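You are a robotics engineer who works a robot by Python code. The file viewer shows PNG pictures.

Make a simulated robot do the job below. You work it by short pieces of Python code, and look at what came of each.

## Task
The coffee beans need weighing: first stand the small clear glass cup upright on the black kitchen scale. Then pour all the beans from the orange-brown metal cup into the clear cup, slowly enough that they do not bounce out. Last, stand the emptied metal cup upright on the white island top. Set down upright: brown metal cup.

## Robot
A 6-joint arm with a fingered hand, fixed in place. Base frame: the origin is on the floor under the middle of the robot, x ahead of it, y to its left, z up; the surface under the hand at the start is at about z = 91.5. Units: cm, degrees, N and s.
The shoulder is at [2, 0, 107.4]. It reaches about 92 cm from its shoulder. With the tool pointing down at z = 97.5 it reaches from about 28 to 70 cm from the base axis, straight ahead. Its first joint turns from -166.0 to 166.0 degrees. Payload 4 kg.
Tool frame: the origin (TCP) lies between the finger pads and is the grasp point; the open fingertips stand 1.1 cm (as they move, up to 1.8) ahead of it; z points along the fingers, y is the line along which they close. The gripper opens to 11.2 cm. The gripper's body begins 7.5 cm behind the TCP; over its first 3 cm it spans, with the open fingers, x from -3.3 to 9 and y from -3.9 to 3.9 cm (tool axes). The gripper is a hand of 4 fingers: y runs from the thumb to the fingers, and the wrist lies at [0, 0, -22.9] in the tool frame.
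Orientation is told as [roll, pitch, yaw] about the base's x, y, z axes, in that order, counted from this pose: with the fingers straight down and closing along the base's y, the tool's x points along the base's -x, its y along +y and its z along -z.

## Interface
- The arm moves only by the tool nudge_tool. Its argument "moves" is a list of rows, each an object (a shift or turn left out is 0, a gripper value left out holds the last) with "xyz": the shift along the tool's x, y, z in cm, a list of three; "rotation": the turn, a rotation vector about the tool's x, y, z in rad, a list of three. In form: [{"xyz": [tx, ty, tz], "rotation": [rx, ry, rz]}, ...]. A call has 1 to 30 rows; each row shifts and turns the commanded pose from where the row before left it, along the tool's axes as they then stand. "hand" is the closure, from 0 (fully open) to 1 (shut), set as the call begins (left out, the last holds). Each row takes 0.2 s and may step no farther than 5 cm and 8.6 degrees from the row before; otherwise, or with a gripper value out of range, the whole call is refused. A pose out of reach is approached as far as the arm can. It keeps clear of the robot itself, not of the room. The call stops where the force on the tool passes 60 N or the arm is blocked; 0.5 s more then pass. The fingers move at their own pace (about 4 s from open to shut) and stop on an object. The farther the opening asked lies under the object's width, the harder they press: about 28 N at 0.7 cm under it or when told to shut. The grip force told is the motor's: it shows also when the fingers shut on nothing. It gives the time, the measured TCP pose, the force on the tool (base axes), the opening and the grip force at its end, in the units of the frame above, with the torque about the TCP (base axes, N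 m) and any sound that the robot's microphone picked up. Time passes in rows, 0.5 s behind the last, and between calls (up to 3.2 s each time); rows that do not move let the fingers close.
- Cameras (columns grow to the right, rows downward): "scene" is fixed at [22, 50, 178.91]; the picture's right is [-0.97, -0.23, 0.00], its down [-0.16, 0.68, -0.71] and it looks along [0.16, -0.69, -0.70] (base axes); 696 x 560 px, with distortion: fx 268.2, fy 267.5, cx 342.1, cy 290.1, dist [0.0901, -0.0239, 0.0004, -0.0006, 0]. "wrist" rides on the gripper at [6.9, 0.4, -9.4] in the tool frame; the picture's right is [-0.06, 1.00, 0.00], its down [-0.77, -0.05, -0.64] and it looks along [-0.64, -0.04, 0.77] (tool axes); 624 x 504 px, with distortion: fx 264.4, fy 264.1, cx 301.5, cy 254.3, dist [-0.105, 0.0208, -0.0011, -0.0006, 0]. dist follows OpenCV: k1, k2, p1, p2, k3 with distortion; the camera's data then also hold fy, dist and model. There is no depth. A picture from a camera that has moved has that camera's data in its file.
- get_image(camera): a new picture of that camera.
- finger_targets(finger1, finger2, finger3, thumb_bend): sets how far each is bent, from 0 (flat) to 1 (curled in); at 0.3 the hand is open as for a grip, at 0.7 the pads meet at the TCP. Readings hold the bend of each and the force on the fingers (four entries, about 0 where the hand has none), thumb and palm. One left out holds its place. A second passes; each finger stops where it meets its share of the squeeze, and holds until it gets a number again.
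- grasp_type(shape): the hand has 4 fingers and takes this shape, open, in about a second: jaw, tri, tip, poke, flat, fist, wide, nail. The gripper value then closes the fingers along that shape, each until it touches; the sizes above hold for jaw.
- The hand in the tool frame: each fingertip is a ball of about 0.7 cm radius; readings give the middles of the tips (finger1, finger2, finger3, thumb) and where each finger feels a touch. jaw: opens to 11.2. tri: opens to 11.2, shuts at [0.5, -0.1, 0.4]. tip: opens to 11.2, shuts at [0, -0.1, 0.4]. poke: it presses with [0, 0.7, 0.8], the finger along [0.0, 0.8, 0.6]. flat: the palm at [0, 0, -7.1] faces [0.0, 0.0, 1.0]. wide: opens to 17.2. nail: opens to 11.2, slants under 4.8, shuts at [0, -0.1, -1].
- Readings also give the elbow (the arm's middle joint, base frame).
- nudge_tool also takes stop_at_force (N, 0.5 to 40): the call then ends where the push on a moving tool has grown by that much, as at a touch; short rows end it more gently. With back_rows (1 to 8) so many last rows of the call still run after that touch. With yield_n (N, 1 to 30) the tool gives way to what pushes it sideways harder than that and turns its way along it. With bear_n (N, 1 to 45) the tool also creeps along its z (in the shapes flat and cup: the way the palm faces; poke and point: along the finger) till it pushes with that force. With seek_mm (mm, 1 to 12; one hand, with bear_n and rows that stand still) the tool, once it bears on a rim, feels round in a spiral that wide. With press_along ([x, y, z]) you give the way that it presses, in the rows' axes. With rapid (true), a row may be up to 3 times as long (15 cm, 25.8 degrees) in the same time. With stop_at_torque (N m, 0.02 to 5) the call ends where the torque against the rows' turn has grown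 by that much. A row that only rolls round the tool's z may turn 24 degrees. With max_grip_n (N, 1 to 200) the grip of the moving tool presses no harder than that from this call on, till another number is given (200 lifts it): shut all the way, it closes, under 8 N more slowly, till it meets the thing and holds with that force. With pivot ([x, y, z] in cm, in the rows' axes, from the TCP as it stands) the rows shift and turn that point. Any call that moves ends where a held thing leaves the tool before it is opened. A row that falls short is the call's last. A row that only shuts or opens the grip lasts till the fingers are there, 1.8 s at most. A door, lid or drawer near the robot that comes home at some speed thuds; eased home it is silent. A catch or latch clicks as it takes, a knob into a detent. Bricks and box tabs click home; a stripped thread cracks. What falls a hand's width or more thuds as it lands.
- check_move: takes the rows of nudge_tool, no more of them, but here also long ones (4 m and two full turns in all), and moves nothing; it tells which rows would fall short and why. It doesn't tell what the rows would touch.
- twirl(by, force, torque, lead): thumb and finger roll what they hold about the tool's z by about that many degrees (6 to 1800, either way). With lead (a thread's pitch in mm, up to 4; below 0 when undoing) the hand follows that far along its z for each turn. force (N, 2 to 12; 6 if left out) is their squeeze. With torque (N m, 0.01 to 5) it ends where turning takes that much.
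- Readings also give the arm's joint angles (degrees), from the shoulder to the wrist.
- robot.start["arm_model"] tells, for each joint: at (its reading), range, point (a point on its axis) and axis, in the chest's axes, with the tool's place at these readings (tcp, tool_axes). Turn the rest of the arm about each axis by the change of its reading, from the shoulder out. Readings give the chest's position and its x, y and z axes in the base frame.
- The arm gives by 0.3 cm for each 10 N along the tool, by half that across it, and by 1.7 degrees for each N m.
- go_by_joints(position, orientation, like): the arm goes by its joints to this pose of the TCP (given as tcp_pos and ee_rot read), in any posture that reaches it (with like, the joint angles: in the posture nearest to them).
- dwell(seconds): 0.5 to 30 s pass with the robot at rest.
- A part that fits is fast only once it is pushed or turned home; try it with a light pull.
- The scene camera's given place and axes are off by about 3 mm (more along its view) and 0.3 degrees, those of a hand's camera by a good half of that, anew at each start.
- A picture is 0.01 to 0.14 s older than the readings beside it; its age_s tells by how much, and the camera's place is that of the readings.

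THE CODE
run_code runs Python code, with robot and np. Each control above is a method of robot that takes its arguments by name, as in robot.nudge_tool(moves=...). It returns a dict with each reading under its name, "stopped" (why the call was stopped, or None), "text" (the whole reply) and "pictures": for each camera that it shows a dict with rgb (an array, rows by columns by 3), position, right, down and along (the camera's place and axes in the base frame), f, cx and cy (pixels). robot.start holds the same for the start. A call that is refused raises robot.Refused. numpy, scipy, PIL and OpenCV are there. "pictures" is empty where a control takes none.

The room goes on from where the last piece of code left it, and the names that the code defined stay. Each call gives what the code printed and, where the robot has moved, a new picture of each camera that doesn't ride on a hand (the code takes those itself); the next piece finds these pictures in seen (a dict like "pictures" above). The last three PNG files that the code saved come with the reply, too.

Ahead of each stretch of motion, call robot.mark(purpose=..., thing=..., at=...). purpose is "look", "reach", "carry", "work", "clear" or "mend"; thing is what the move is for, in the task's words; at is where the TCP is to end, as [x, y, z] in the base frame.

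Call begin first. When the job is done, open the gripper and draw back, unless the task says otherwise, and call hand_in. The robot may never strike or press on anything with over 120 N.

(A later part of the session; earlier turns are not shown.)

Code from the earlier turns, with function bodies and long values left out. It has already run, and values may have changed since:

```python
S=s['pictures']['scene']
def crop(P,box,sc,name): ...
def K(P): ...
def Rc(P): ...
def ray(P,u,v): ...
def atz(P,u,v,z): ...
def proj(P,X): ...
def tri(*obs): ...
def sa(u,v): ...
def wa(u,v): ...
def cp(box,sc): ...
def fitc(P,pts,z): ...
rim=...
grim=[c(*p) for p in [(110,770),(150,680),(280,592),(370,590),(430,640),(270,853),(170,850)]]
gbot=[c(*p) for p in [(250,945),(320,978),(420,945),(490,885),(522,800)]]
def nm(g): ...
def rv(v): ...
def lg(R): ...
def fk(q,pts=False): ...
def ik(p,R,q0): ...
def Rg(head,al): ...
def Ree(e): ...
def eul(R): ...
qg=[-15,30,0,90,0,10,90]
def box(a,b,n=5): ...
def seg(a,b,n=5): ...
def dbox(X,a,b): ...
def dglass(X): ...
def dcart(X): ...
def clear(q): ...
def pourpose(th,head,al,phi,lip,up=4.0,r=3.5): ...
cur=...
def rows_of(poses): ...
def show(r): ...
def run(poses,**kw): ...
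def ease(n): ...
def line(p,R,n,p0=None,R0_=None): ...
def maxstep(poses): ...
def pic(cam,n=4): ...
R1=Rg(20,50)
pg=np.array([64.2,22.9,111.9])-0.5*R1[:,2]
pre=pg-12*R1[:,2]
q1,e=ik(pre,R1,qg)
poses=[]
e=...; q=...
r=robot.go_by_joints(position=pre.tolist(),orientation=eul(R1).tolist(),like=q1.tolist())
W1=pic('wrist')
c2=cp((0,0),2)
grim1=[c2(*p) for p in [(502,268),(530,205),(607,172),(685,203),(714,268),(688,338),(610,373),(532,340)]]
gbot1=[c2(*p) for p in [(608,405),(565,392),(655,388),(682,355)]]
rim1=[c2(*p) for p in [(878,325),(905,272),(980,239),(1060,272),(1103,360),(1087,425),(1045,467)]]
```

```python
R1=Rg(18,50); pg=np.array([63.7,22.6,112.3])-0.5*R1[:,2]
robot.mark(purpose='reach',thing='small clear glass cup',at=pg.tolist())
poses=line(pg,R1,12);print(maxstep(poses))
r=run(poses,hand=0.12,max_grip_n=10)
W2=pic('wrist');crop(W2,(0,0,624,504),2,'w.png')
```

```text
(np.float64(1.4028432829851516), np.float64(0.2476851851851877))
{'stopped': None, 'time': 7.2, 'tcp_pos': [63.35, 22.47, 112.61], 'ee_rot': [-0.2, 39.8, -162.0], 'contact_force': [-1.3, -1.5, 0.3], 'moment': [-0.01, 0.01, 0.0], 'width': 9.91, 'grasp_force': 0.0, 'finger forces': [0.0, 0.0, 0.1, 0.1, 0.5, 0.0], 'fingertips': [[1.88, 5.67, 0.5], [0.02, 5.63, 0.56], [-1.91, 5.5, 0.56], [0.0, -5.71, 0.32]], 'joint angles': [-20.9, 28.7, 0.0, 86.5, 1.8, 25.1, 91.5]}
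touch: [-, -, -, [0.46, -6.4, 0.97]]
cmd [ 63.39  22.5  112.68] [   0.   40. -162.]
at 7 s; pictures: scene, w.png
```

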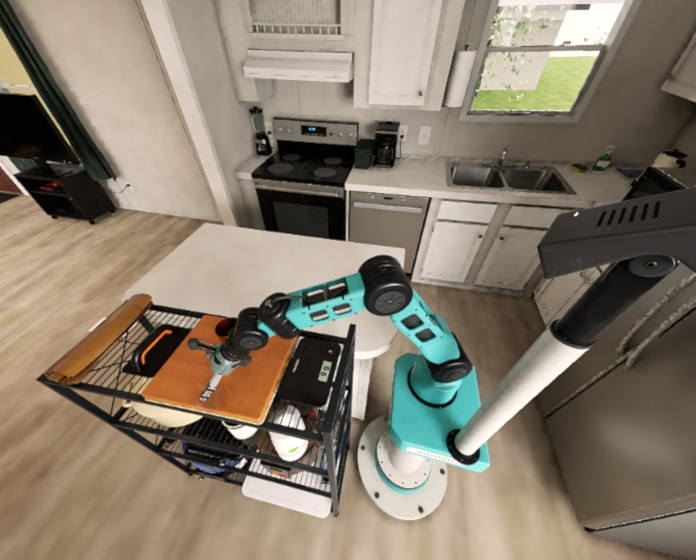

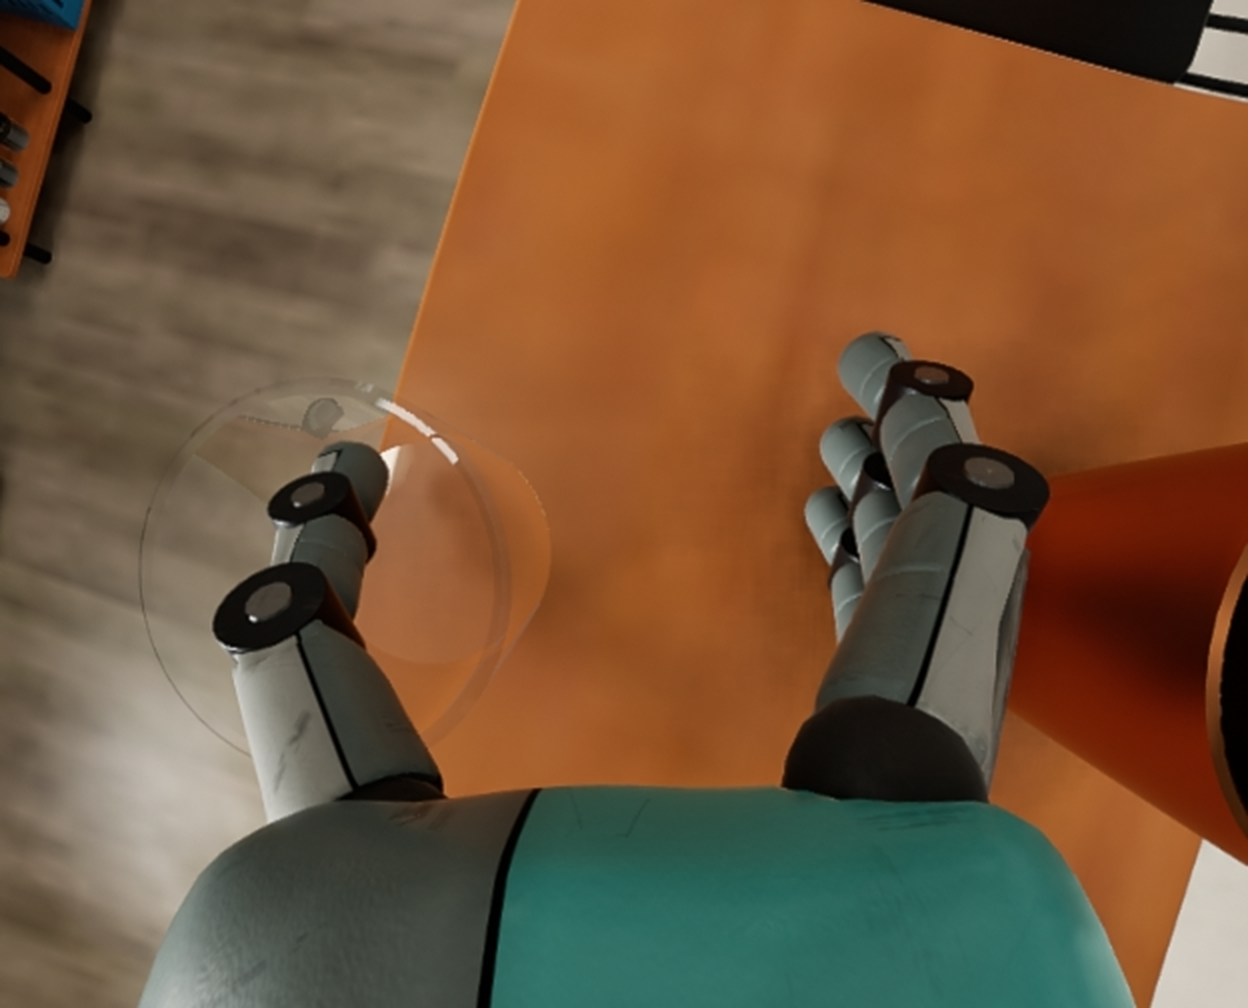

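```python
print(r['text'])
print({k:v for k,v in W2.items() if k!='rgb'})
grim2=[c2(*p) for p in [(139,570),(160,480),(225,405),(320,377),(420,410),(490,495),(512,590),(485,690),(245,752),(170,675)]]
gbot2=[c2(*p) for p in [(490,450),(525,478),(545,515),(551,555),(543,595)]]
for z in (114.5,115,115.5,116,116.5): print(z,fitc(W2,grim2,z))
for z in (108.5,109,109.5,110,111): print(z,fitc(W2,gbot2,z))
W2b=pic('wrist');crop(W2b,(50,170,300,400),5,'w.png')
S2=pic('scene',8);crop(S2,(160,320,270,430),10,'a.png')
```

```text
time: 7.2
tcp_pos: [63.35, 22.47, 112.61]
ee_rot: [-0.2, 39.8, -162.0]
contact_force: [-1.3, -1.5, 0.3]
moment: [-0.01, 0.01, 0.0]
width: 9.91
grasp_force: 0.0
shape: jaw
bend: [0.35, 0.35, 0.35, 0.35]
finger forces: [0.0, 0.0, 0.1, 0.1, 0.5, 0.0]
fingertips: [[1.88, 5.67, 0.5], [0.02, 5.63, 0.56], [-1.91, 5.5, 0.56], [0.0, -5.71, 0.32]]
touch: [-, -, -, [0.46, -6.4, 0.97]]
joint angles: [-20.9, 28.7, 0.0, 86.5, 1.8, 25.1, 91.5]
elbow: [22.46, 7.85, 139.66]
joints allow a turn about the tool's z of: [80.0, -260.0]
chest position: [-0.09, 0.0, 107.45]
chest axes: [[1.0, 0.0, 0.0], [0.0, 1.0, 0.0], [0.0, 0.0, 1.0]]
{'position': array([ 62.74,  21.84, 124.33]), 'right': array([ 0.26, -0.96, -0.04]), 'down': array([-0.96, -0.26,  0.01]), 'along': array([-0.02,  0.04, -1.  ]), 'f': 264.4, 'cx': 301.5, 'cy': 254.3, 'fy': 264.1, 'dist': array([-0.1 ,  0.02, -0.  , -0.  ,  0.  ]), 'model': 'radial', 'age_s': 0.045}
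114.5 (array([59.7 , 27.4 ,  4.01]), np.float64(0.05))
115 (array([59.86, 27.12,  3.8 ]), np.float64(0.04))
115.5 (array([60.01, 26.84,  3.6 ]), np.float64(0.04))
116 (array([60.17, 26.55,  3.4 ]), np.float64(0.04))
116.5 (array([60.32, 26.27,  3.19]), np.float64(0.04))
108.5 (array([59.89, 27.01,  3.49]), np.float64(0.01))
109 (array([59.98, 26.85,  3.38]), np.float64(0.01))
109.5 (array([60.07, 26.69,  3.27]), np.float64(0.01))
110 (array([60.16, 26.52,  3.16]), np.float64(0.01))
111 (array([60.34, 26.2 ,  2.94]), np.float64(0.01))
at 7 s; pictures: w.png, a.png
```

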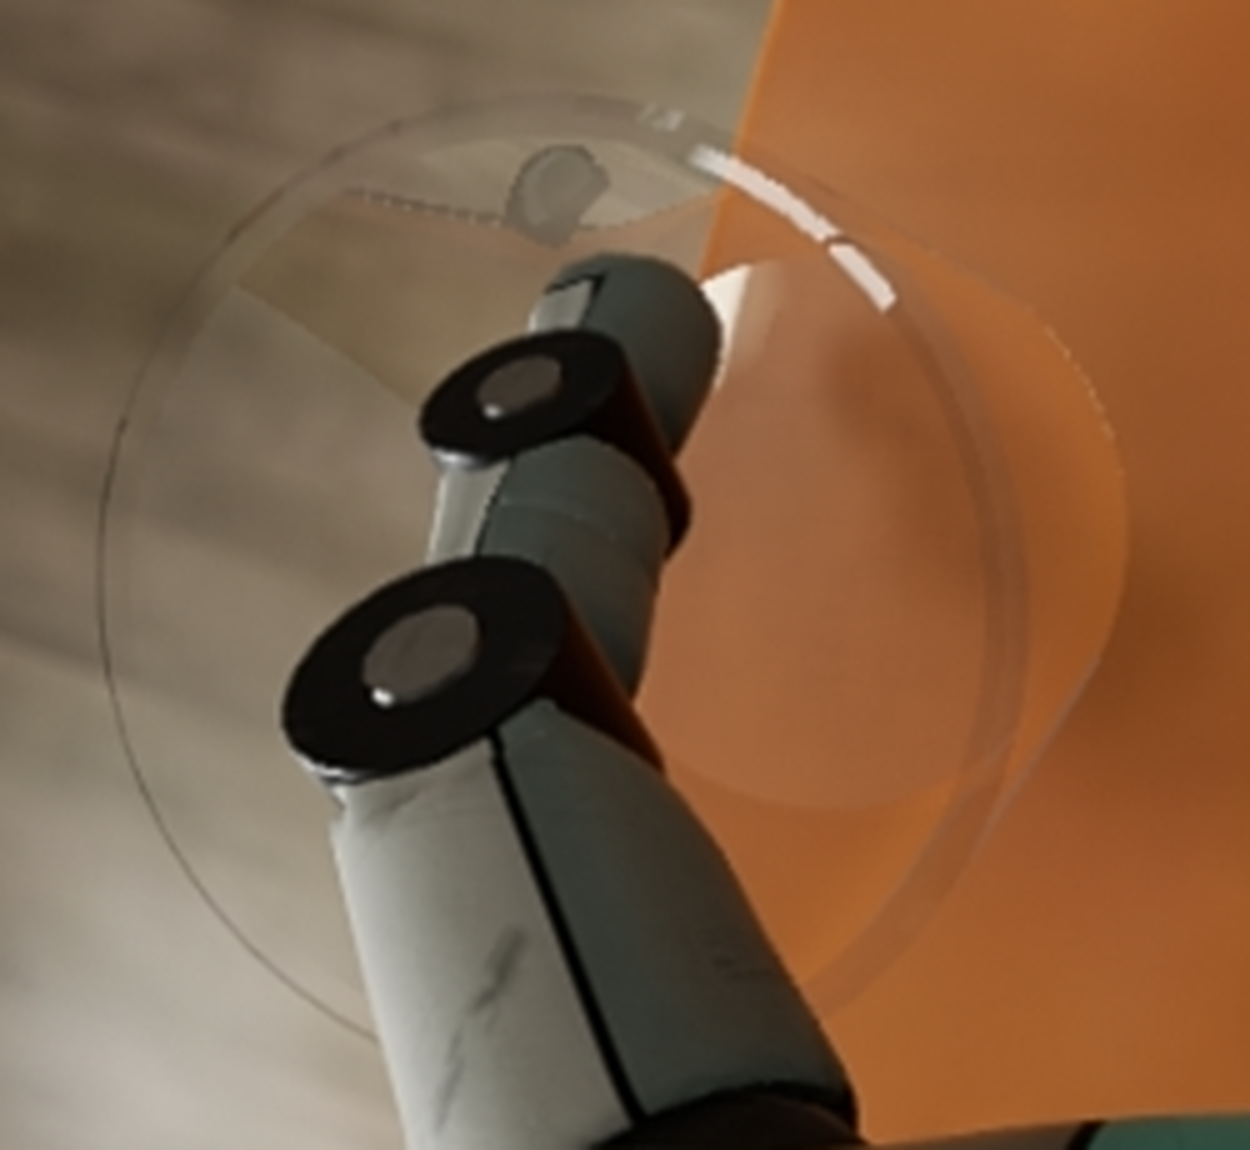

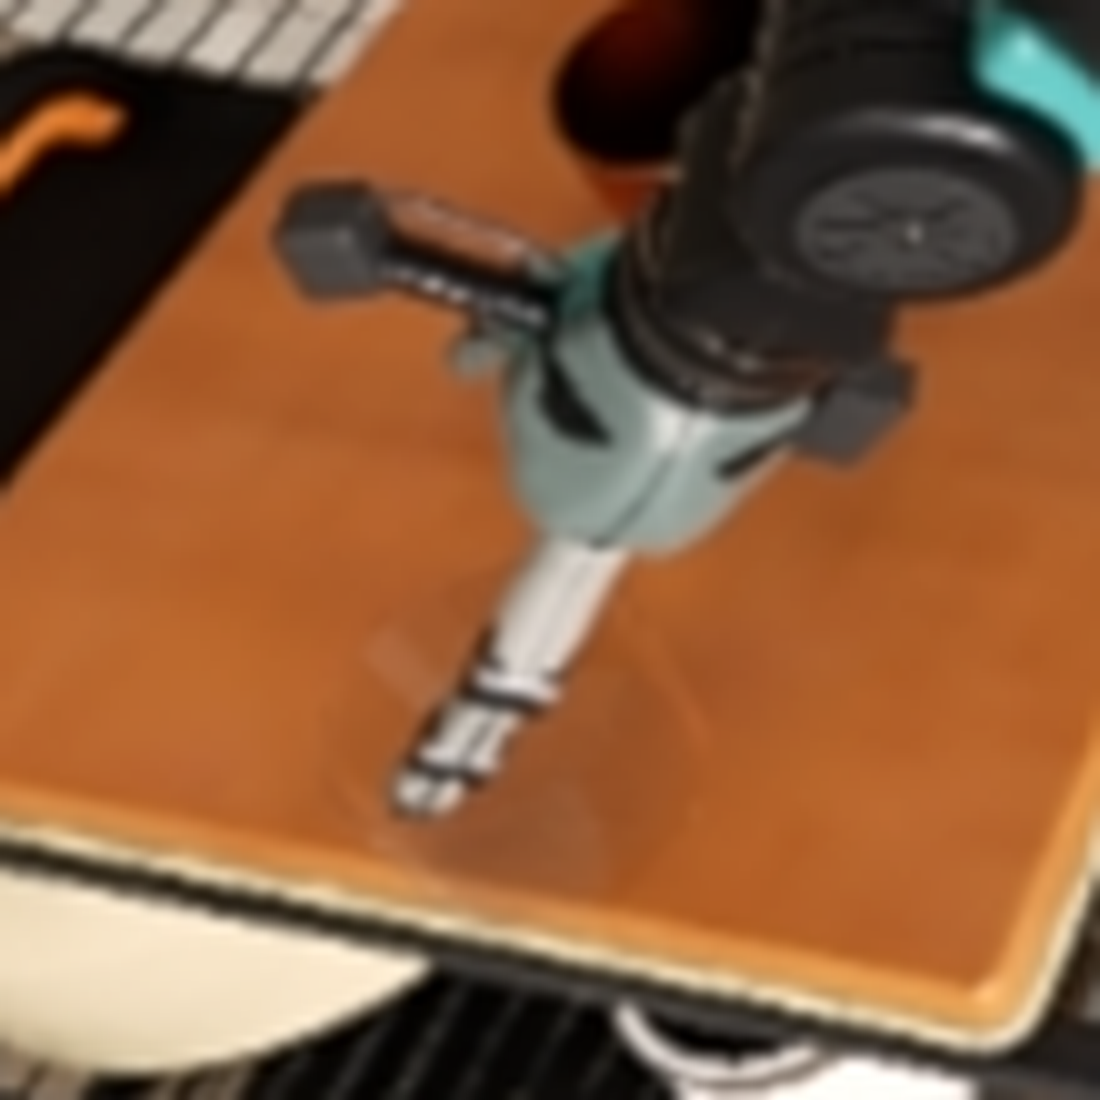

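```python
from scipy.interpolate import PchipInterpolator
def path(way,n,smooth=True):
    # way: list of (p,R) after the current pose; smooth curve through them, eased in time
    Ps=np.array([cur['p']]+[np.array(w[0],float) for w in way]);Ws=np.array([np.zeros(3)]+[lg(w[1]@cur['R'].T) for w in way])
    d=np.r_[0,np.cumsum(np.hypot(np.linalg.norm(np.diff(Ps,axis=0),axis=1),20*np.linalg.norm(np.diff(Ws,axis=0),axis=1)))];d/=d[-1]
    f=PchipInterpolator(d,np.c_[Ps,Ws]);R_=cur['R']
    return [(f(s)[:3],rv(f(s)[3:])@R_) for s in ease(n)]
hd=lambda h:np.array([np.cos(np.radians(h)),np.sin(np.radians(h)),0]);UP=np.array([0,0,1.])
R2=Rg(20,50); pg=np.array([60.0,26.85,112.4])-0.4*R2[:,2]
P1=cur['p']+5*UP-2.8*hd(18);P2=pg+5.3*UP-3.5*hd(20)
poses=path([(cur['p']+2.5*UP-1.6*hd(18),R1),(P1,R1),(P2,R2)],14);print(maxstep(poses))
for a,B in poses:
    t=a+B@[0,-5.7,.3];print(t,round(np.linalg.norm(t[:2]-[60,26.85]),2))
robot.mark(purpose='mend',thing='small clear glass cup',at=P2.tolist())
r=run(poses)
W3=pic('wrist');crop(W3,(0,0,624,504),2,'w.png')
```

```text
(np.float64(1.4211139122532637), np.float64(0.4315108540677912))
[ 61.72  27.95 112.59] 2.04
[ 61.46  27.87 112.98] 1.78
[ 61.07  27.74 113.58] 1.4
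[ 60.61  27.59 114.37] 0.96
[ 60.12  27.42 115.35] 0.58
[ 59.66  27.22 116.69] 0.5
[ 59.13  27.12 117.46] 0.91
[ 58.42  27.33 117.58] 1.65
[ 57.62  27.88 117.67] 2.59
[ 56.79  28.65 117.73] 3.68
[ 56.    29.49 117.76] 4.79
[ 55.33  30.25 117.77] 5.78
[ 54.87  30.79 117.78] 6.47
[ 54.7   30.99 117.78] 6.72
{'stopped': None, 'time': 10.3, 'tcp_pos': [56.42, 25.66, 118.08], 'ee_rot': [0.0, 40.0, -160.3], 'contact_force': [0.4, 0.3, -0.1], 'moment': [-0.01, -0.03, 0.0], 'width': 9.91, 'grasp_force': 0.0, 'finger forces': [0.1, 0.0, 0.0, 0.1, 0.0, 0.0], 'fingertips': [[1.88, 5.67, 0.5], [0.02, 5.63, 0.56], [-1.91, 5.5, 0.56], [0.0, -5.71, 0.32]], 'joint angles': [-27.8, 18.9, 0.0, 92.2, 5.8, 29.2, 93.4]}
cmd [ 56.47  25.56 118.01] [   0.   40. -160.]
at 10 s; pictures: scene, w.png
```

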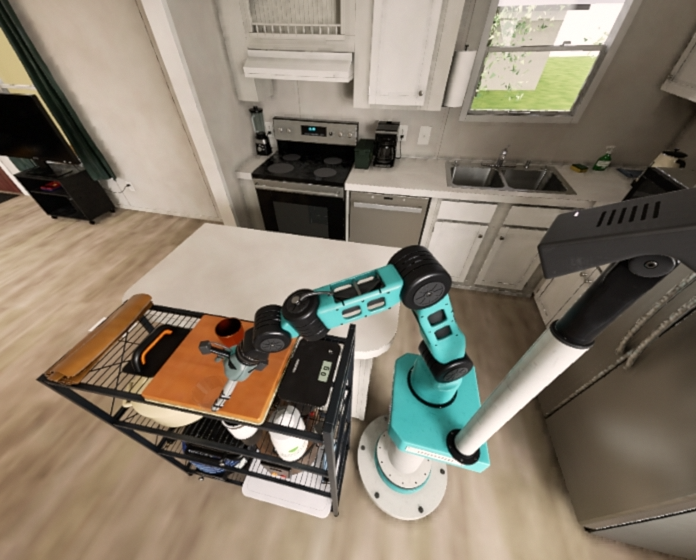

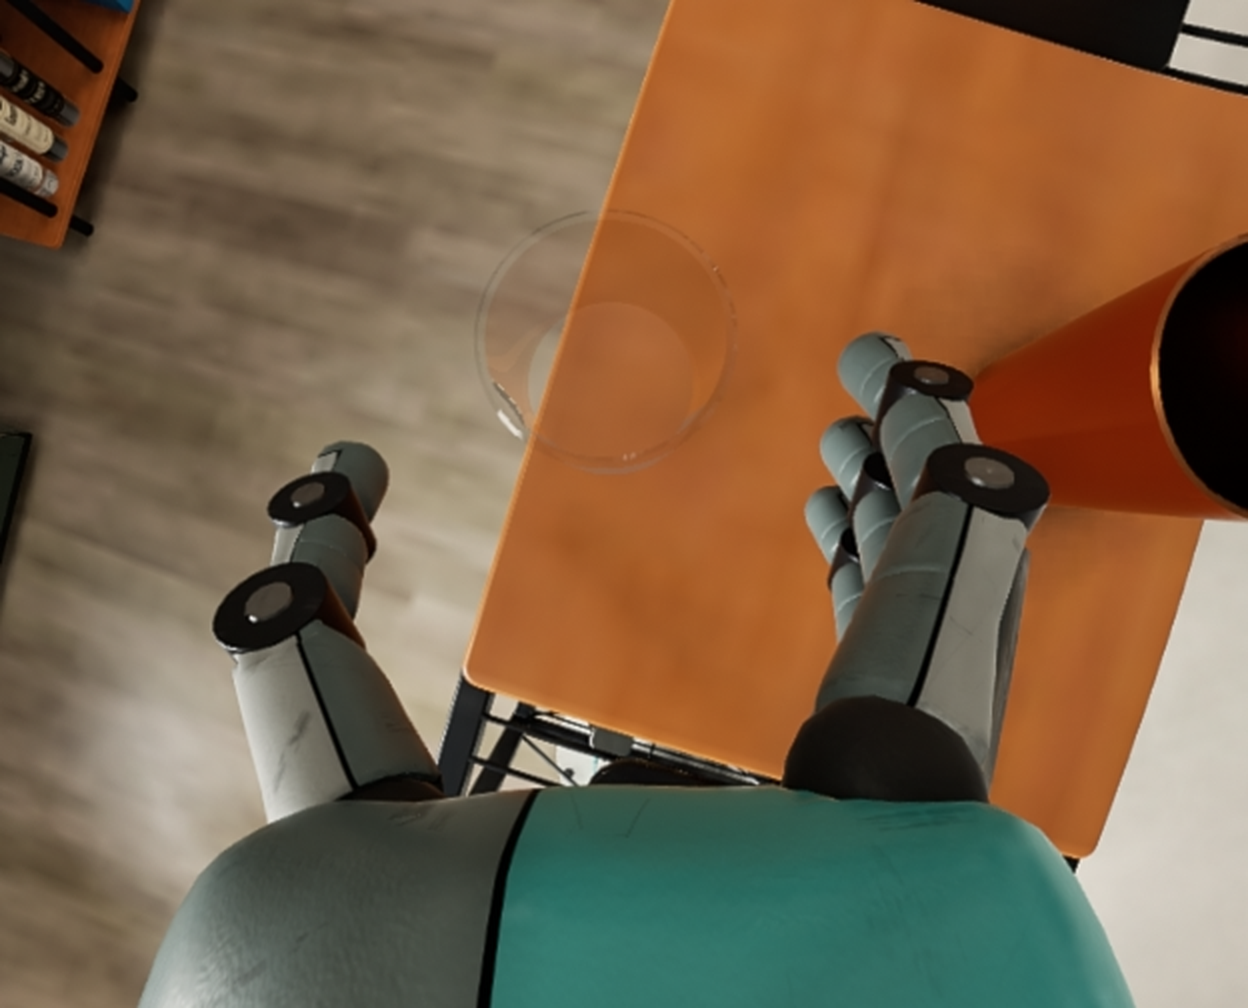

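```python
grim3=[c2(*p) for p in [(474,340),(510,252),(605,209),(700,248),(739,340),(703,432),(615,474),(512,433)]]
for z in (115,115.5,116): print(z,fitc(W3,grim3,z),fitc(W2,grim2,z))
g=fitc(W3,grim3,115.5)[0]
assert np.linalg.norm(g[:2]-[60,26.85])<0.6
pg=np.r_[(g[:2]+[60,26.85])/2,112.4]-0.4*R2[:,2]
robot.mark(purpose='reach',thing='small clear glass cup',at=pg.tolist())
r=run(line(pg,R2,8))
W4=pic('wrist');crop(W4,(0,0,624,504),2,'w.png')
```

```text
115 (array([60.3 , 26.86,  3.81]), np.float64(0.05)) (array([59.86, 27.12,  3.8 ]), np.float64(0.04))
115.5 (array([60.15, 26.79,  3.68]), np.float64(0.05)) (array([60.01, 26.84,  3.6 ]), np.float64(0.04))
116 (array([60.  , 26.73,  3.55]), np.float64(0.05)) (array([60.17, 26.55,  3.4 ]), np.float64(0.04))
{'stopped': None, 'time': 12.2, 'tcp_pos': [59.93, 26.69, 112.79], 'ee_rot': [0.0, 40.0, -160.3], 'contact_force': [0.1, 0.3, -0.2], 'moment': [0.01, 0.02, 0.01], 'width': 9.91, 'grasp_force': 0.1, 'finger forces': [0.0, 0.1, 0.0, 0.0, 0.0, 0.0], 'fingertips': [[1.88, 5.67, 0.5], [0.02, 5.63, 0.56], [-1.91, 5.5, 0.56], [0.0, -5.71, 0.32]], 'joint angles': [-27.0, 26.4, 0.0, 90.5, 5.0, 23.3, 93.7]}
cmd [ 59.84  26.73 112.71] [   0.   40. -160.]
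at 12 s; pictures: scene, w.png
```

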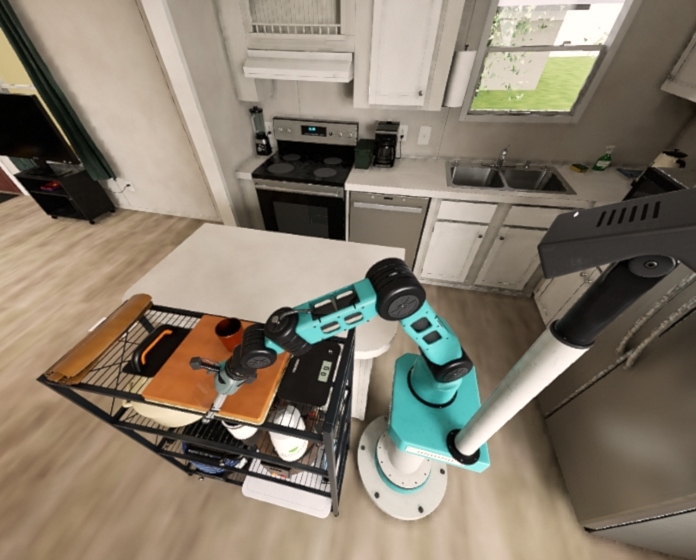

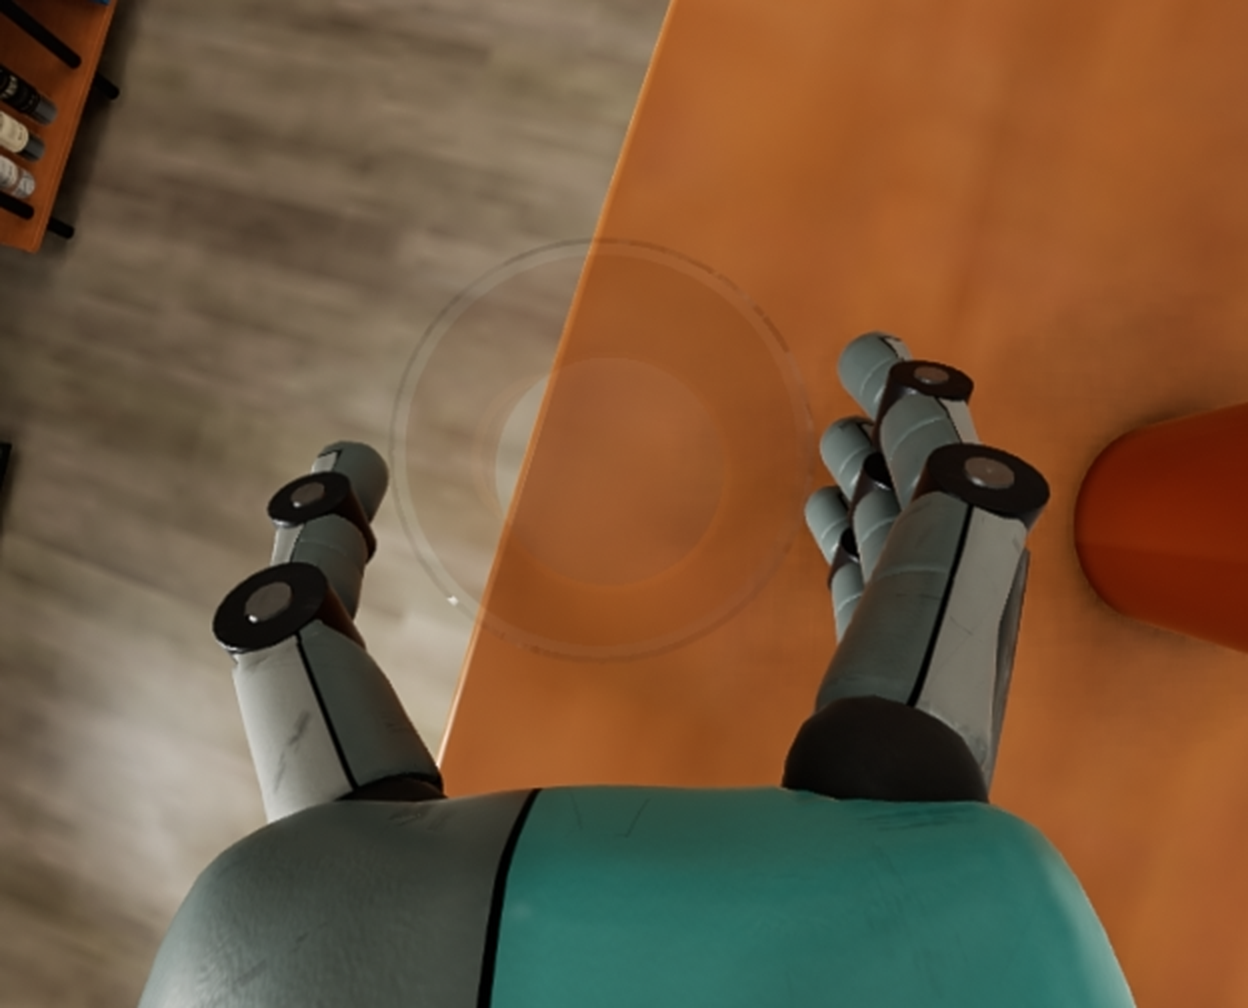

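```python
grim4=[c2(*p) for p in [(389,450),(450,298),(600,237),(755,298),(818,450),(753,600),(603,664),(452,602)]]
for z in (115.4,115.7,116): print(z,fitc(W4,grim4,z),fitc(W3,grim3,z))
robot.mark(purpose='reach',thing='small clear glass cup',at=pg.tolist())
r=run([(cur['p'],cur['R'])]*3,hand=1,max_grip_n=10)
W5=pic('wrist');crop(W5,(0,0,624,504),2,'w.png')
```

```text
115.4 (array([60.13, 26.66,  3.72]), np.float64(0.03)) (array([60.18, 26.81,  3.7 ]), np.float64(0.05))
115.7 (array([60.1 , 26.63,  3.6 ]), np.float64(0.03)) (array([60.09, 26.77,  3.63]), np.float64(0.05))
116 (array([60.07, 26.61,  3.47]), np.float64(0.03)) (array([60.  , 26.73,  3.55]), np.float64(0.05))
{'stopped': None, 'time': 15.0, 'tcp_pos': [59.91, 26.69, 112.81], 'ee_rot': [-0.1, 39.8, -160.3], 'contact_force': [0.0, 0.2, 0.7], 'moment': [-0.03, 0.0, 0.05], 'width': 6.12, 'grasp_force': 9.6, 'finger forces': [4.0, 3.0, 3.9, 0.0, 10.7, 0.0], 'fingertips': [[1.88, 3.49, 0.47], [0.01, 3.83, 0.45], [-1.88, 3.39, 0.32], [0.05, -4.1, 0.35]], 'joint angles': [-27.0, 26.4, 0.0, 90.5, 5.0, 23.4, 93.6]}
touch: [[1.8, 3.04, 0.25], [0.04, 3.26, 0.36], [-1.88, 3.01, 0.56], [0.12, -3.56, 0.31]]
cmd [ 59.84  26.73 112.71] [   0.   40. -160.]
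at 15 s; pictures: scene, w.png
```

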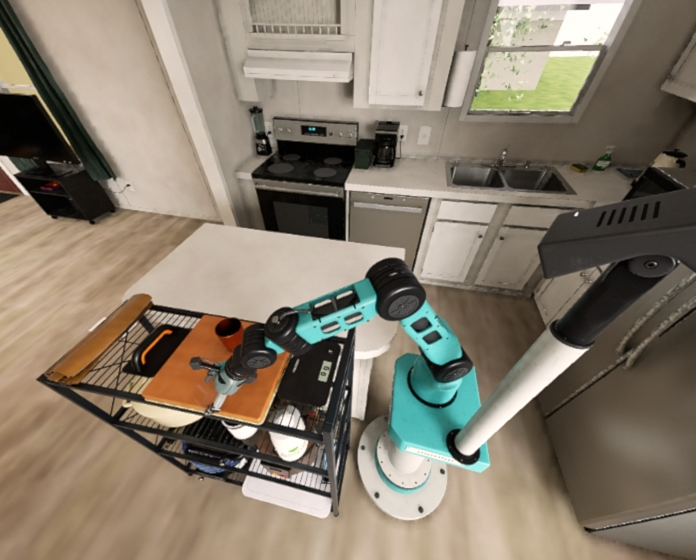

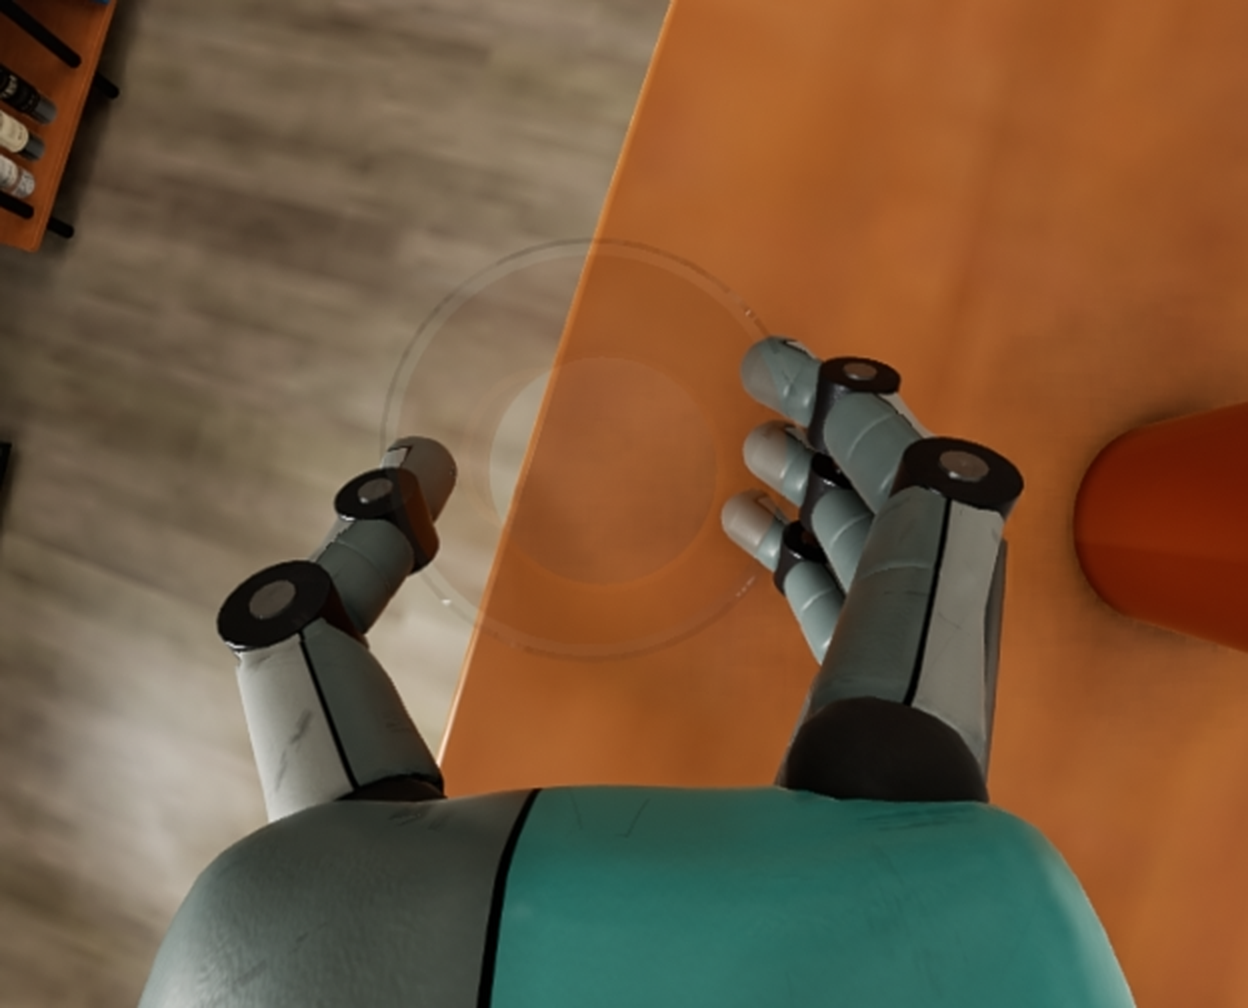

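```python
pS=np.array([40.4,12.9,112.0])
p0=cur['p'].copy()
poses=path([(p0+[-0.5,-0.4,2.5],R2),((p0+pS)/2+[0,0,4.6],R2),(pS+[1,0.7,3.8],R2),(pS+[0,0,1.8],R2)],18);print(maxstep(poses))
print(robot.check_move(moves=rows_of(poses))['text'])
robot.mark(purpose='carry',thing='small clear glass cup',at=pS.tolist())
r=run(poses)
W6=pic('wrist');crop(W6,(0,0,624,504),2,'w.png')
S6=pic('scene');crop(S6,(250,290,390,430),8,'a.png')
```

```text
(np.float64(2.63081104848782), np.float64(0.0))
every row is in reach
fingertips at the last pose, as now bent (base frame): [[43.2, 10.2, 114.7], [41.9, 9.4, 113.5], [40.4, 9.3, 112.3], [39.2, 16.8, 113.6]]
{'stopped': None, 'time': 18.9, 'tcp_pos': [40.49, 12.85, 113.78], 'ee_rot': [-0.2, 39.9, -160.2], 'contact_force': [0.2, -0.3, -1.1], 'moment': [0.0, 0.0, 0.02], 'width': 6.09, 'grasp_force': 10.0, 'finger forces': [3.6, 2.9, 3.7, 0.0, 10.6, 0.0], 'fingertips': [[1.88, 3.49, 0.47], [0.01, 3.83, 0.45], [-1.88, 3.39, 0.32], [0.05, -4.1, 0.35]], 'joint angles': [-17.2, -6.2, 0.0, 133.0, -1.8, 13.3, 88.5]}
touch: [[1.74, 3.07, 0.2], [-0.02, 3.26, 0.45], [-1.83, 3.03, 0.49], [-0.04, -3.57, 0.28]]
cmd [ 40.4  12.9 113.8] [   0.   40. -160.]
at 19 s; pictures: scene, w.png, a.png
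```

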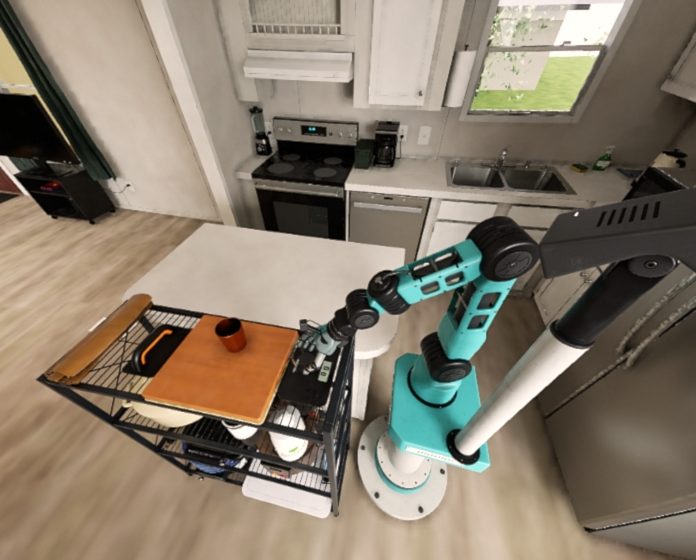

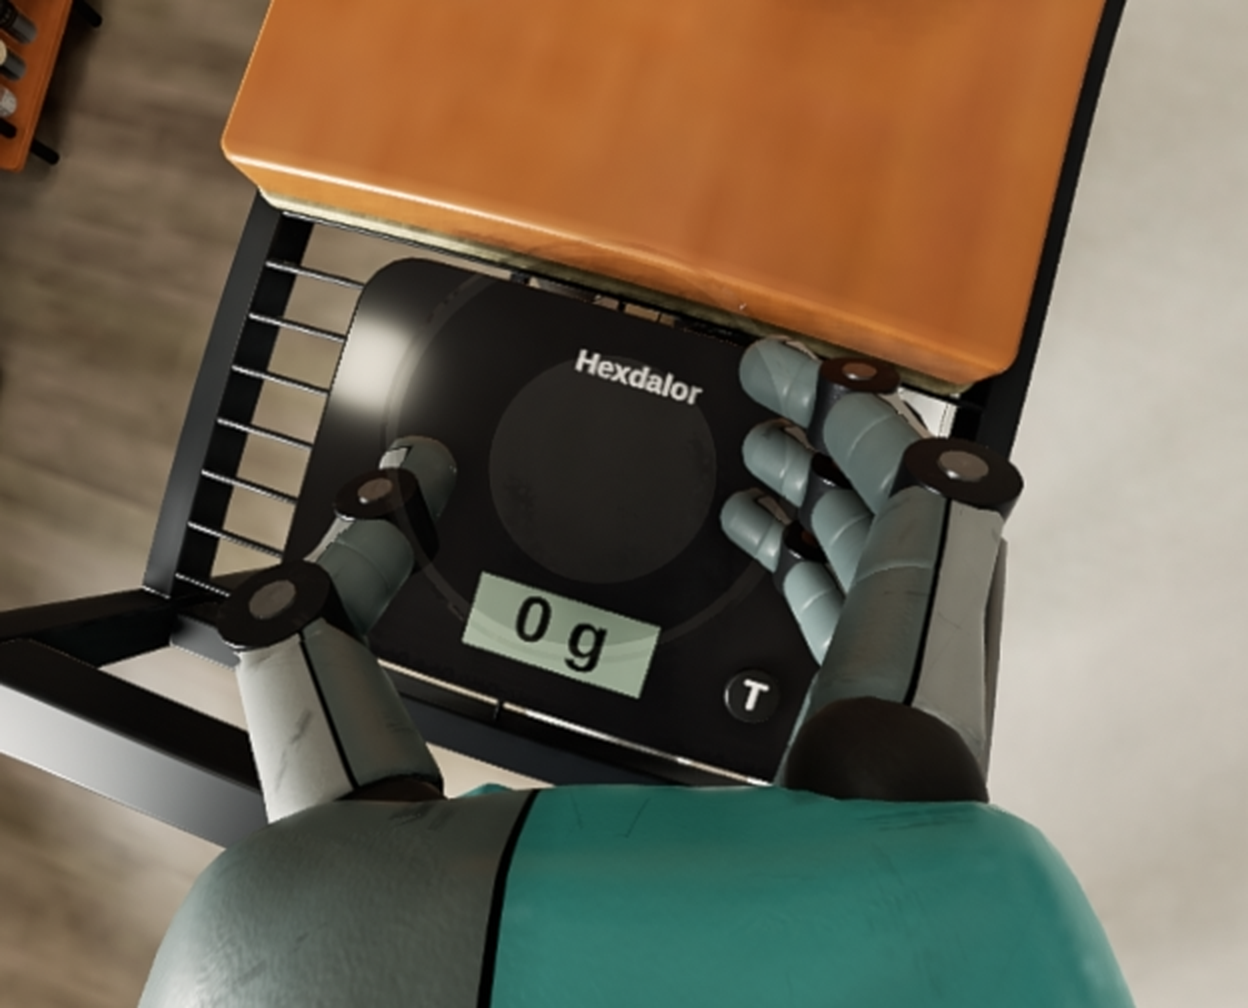

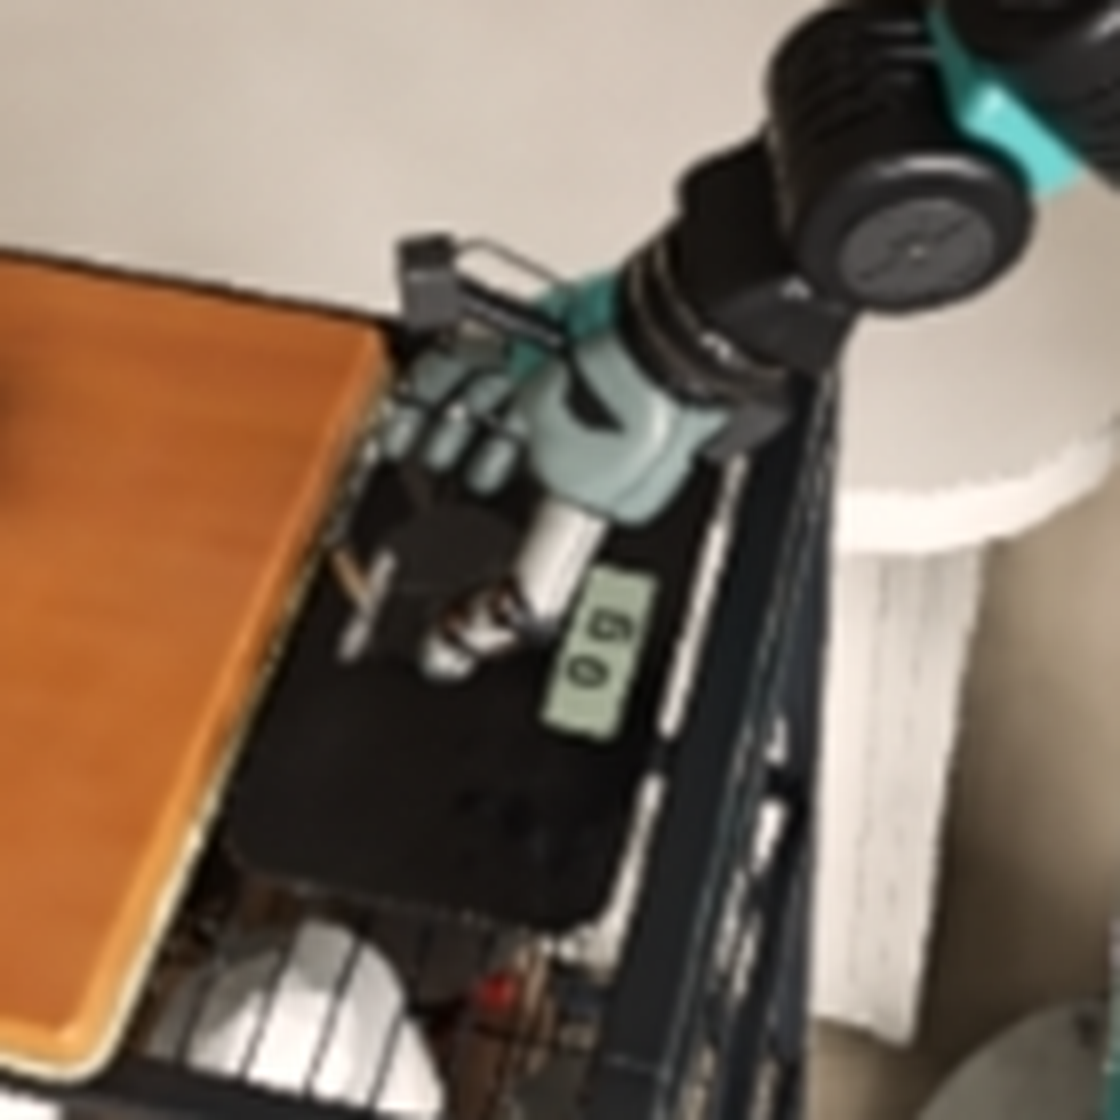

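```python
zs=[]
for a,b in [((965,288),(641,698)),((958,319),(660,627)),((1037,288),(462,642)),((1029,318),(483,572))]:
    t=tri(wa(*a),(W6,*c2(*b)));print(t);zs.append(t[0][2])
print(tri((W3,*c2(464,680)),(W6,*c2(221,150))),tri((W3,*c2(1095,857)),(W6,*c2(1015,368))))
zs=np.mean(zs); zt=112.75-(109.2-zs);print(zt)
robot.mark(purpose='carry',thing='small clear glass cup',at=[40.4,12.9,float(zt)])
z=cur['p'][2];poses=[]
while z>zt-0.6:
    z-=0.35 if z>zt+0.7 else 0.1; poses.append((np.array([40.4,12.9,z]),R2))
r=run(poses,stop_at_force=2.5)
W7=pic('wrist');crop(W7,(0,0,624,504),2,'w.png')
```

```text
(array([ 33.81,  10.12, 107.81]), [0.14, 0.14])
(array([ 36.31,  10.27, 107.95]), [0.17, 0.17])
(array([ 33.82,  16.46, 107.71]), [0.03, 0.03])
(array([ 36.3 ,  16.49, 107.93]), [0.18, 0.18])
(array([ 47.52,  29.02, 109.63]), [0.01, 0.01]) (array([ 47.62,   2.01, 109.63]), [0.11, 0.11])
111.39999999999999
{'stopped': "stopped in row 12: the force on the tool changed by as much as was asked; the commanded pose now lies on the row's line, as far along as the tool got", 'time': 21.9, 'tcp_pos': [40.47, 13.01, 111.78], 'ee_rot': [-0.1, 39.8, -160.2], 'contact_force': [0.0, -0.3, 0.6], 'moment': [-0.01, 0.0, 0.0], 'width': 6.08, 'grasp_force': 9.9, 'finger forces': [3.9, 2.9, 3.9, 0.0, 10.7, 0.0], 'fingertips': [[1.88, 3.49, 0.47], [0.01, 3.83, 0.45], [-1.88, 3.39, 0.32], [0.05, -4.1, 0.35]], 'joint angles': [-17.5, -4.2, 0.0, 135.7, -1.6, 8.7, 88.5]}
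touch: [[1.8, 3.15, 0.38], [-0.03, 3.26, 0.44], [-1.76, 3.02, 0.52], [0.12, -3.52, 0.36]]
cmd [ 40.47  13.01 111.78] [  -0.1   39.8 -160.2]
at 22 s; pictures: scene, w.png
```

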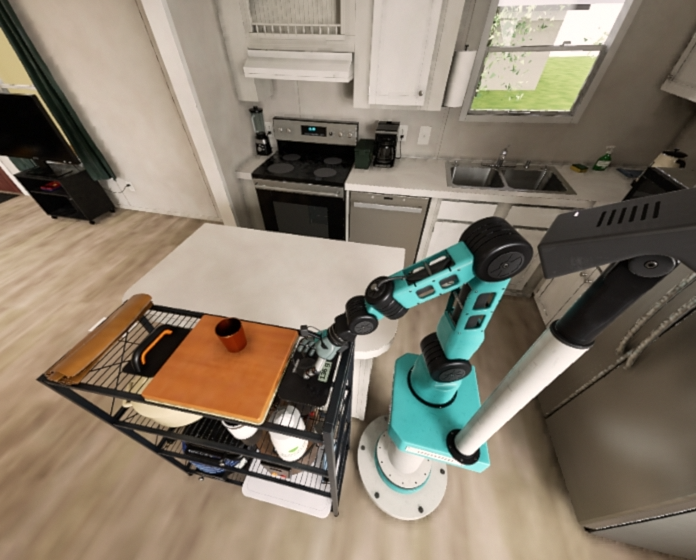

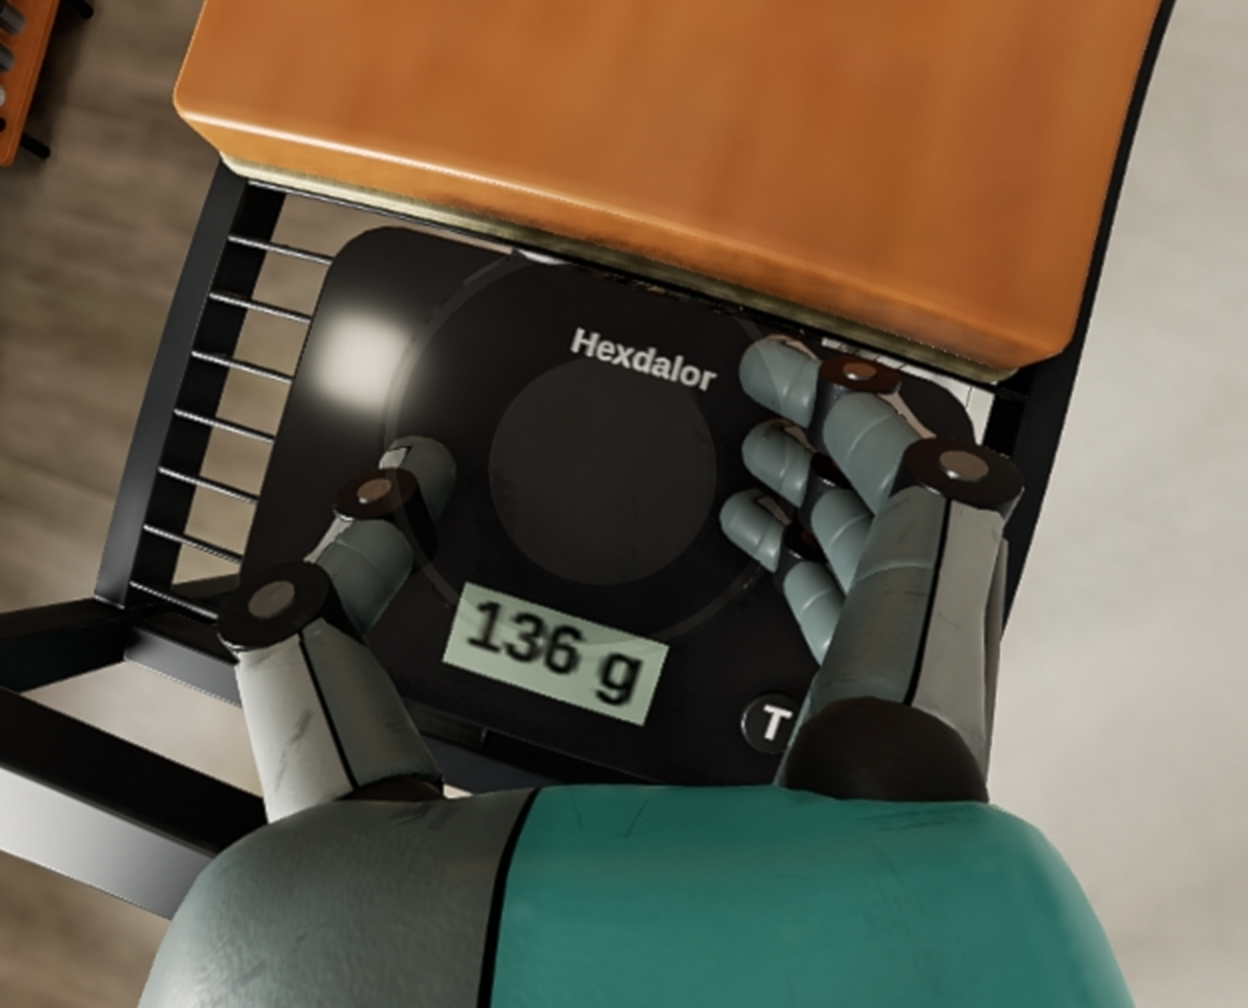

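```python
robot.mark(purpose='clear',thing='small clear glass cup',at=cur['p'].tolist())
r=run([(cur['p'],cur['R'])],hand=0)
W8=pic('wrist',8);crop(W8,(0,0,624,504),2,'w.png')
X=dict(W8);X['rgb']=(255*(W8['rgb']/255.)**0.55).astype(np.uint8);crop(X,(170,100,430,350),4,'a.png')
```

```text
{'stopped': None, 'time': 23.6, 'tcp_pos': [40.47, 13.01, 111.78], 'ee_rot': [-0.1, 39.9, -160.2], 'contact_force': [-0.2, 0.4, 0.5], 'moment': [0.0, -0.04, 0.0], 'width': 11.21, 'grasp_force': 0.1, 'finger forces': [0.1, 0.0, 0.0, 0.0, 0.0, 0.1], 'fingertips': [[1.87, 6.32, 0.5], [0.01, 6.38, 0.55], [-1.92, 6.36, 0.56], [-0.02, -6.31, 0.36]], 'joint angles': [-17.4, -4.2, 0.0, 135.7, -1.6, 8.6, 88.5]}
cmd [ 40.47  13.01 111.78] [  -0.1   39.8 -160.2]
at 24 s; pictures: scene, w.png, a.png
```

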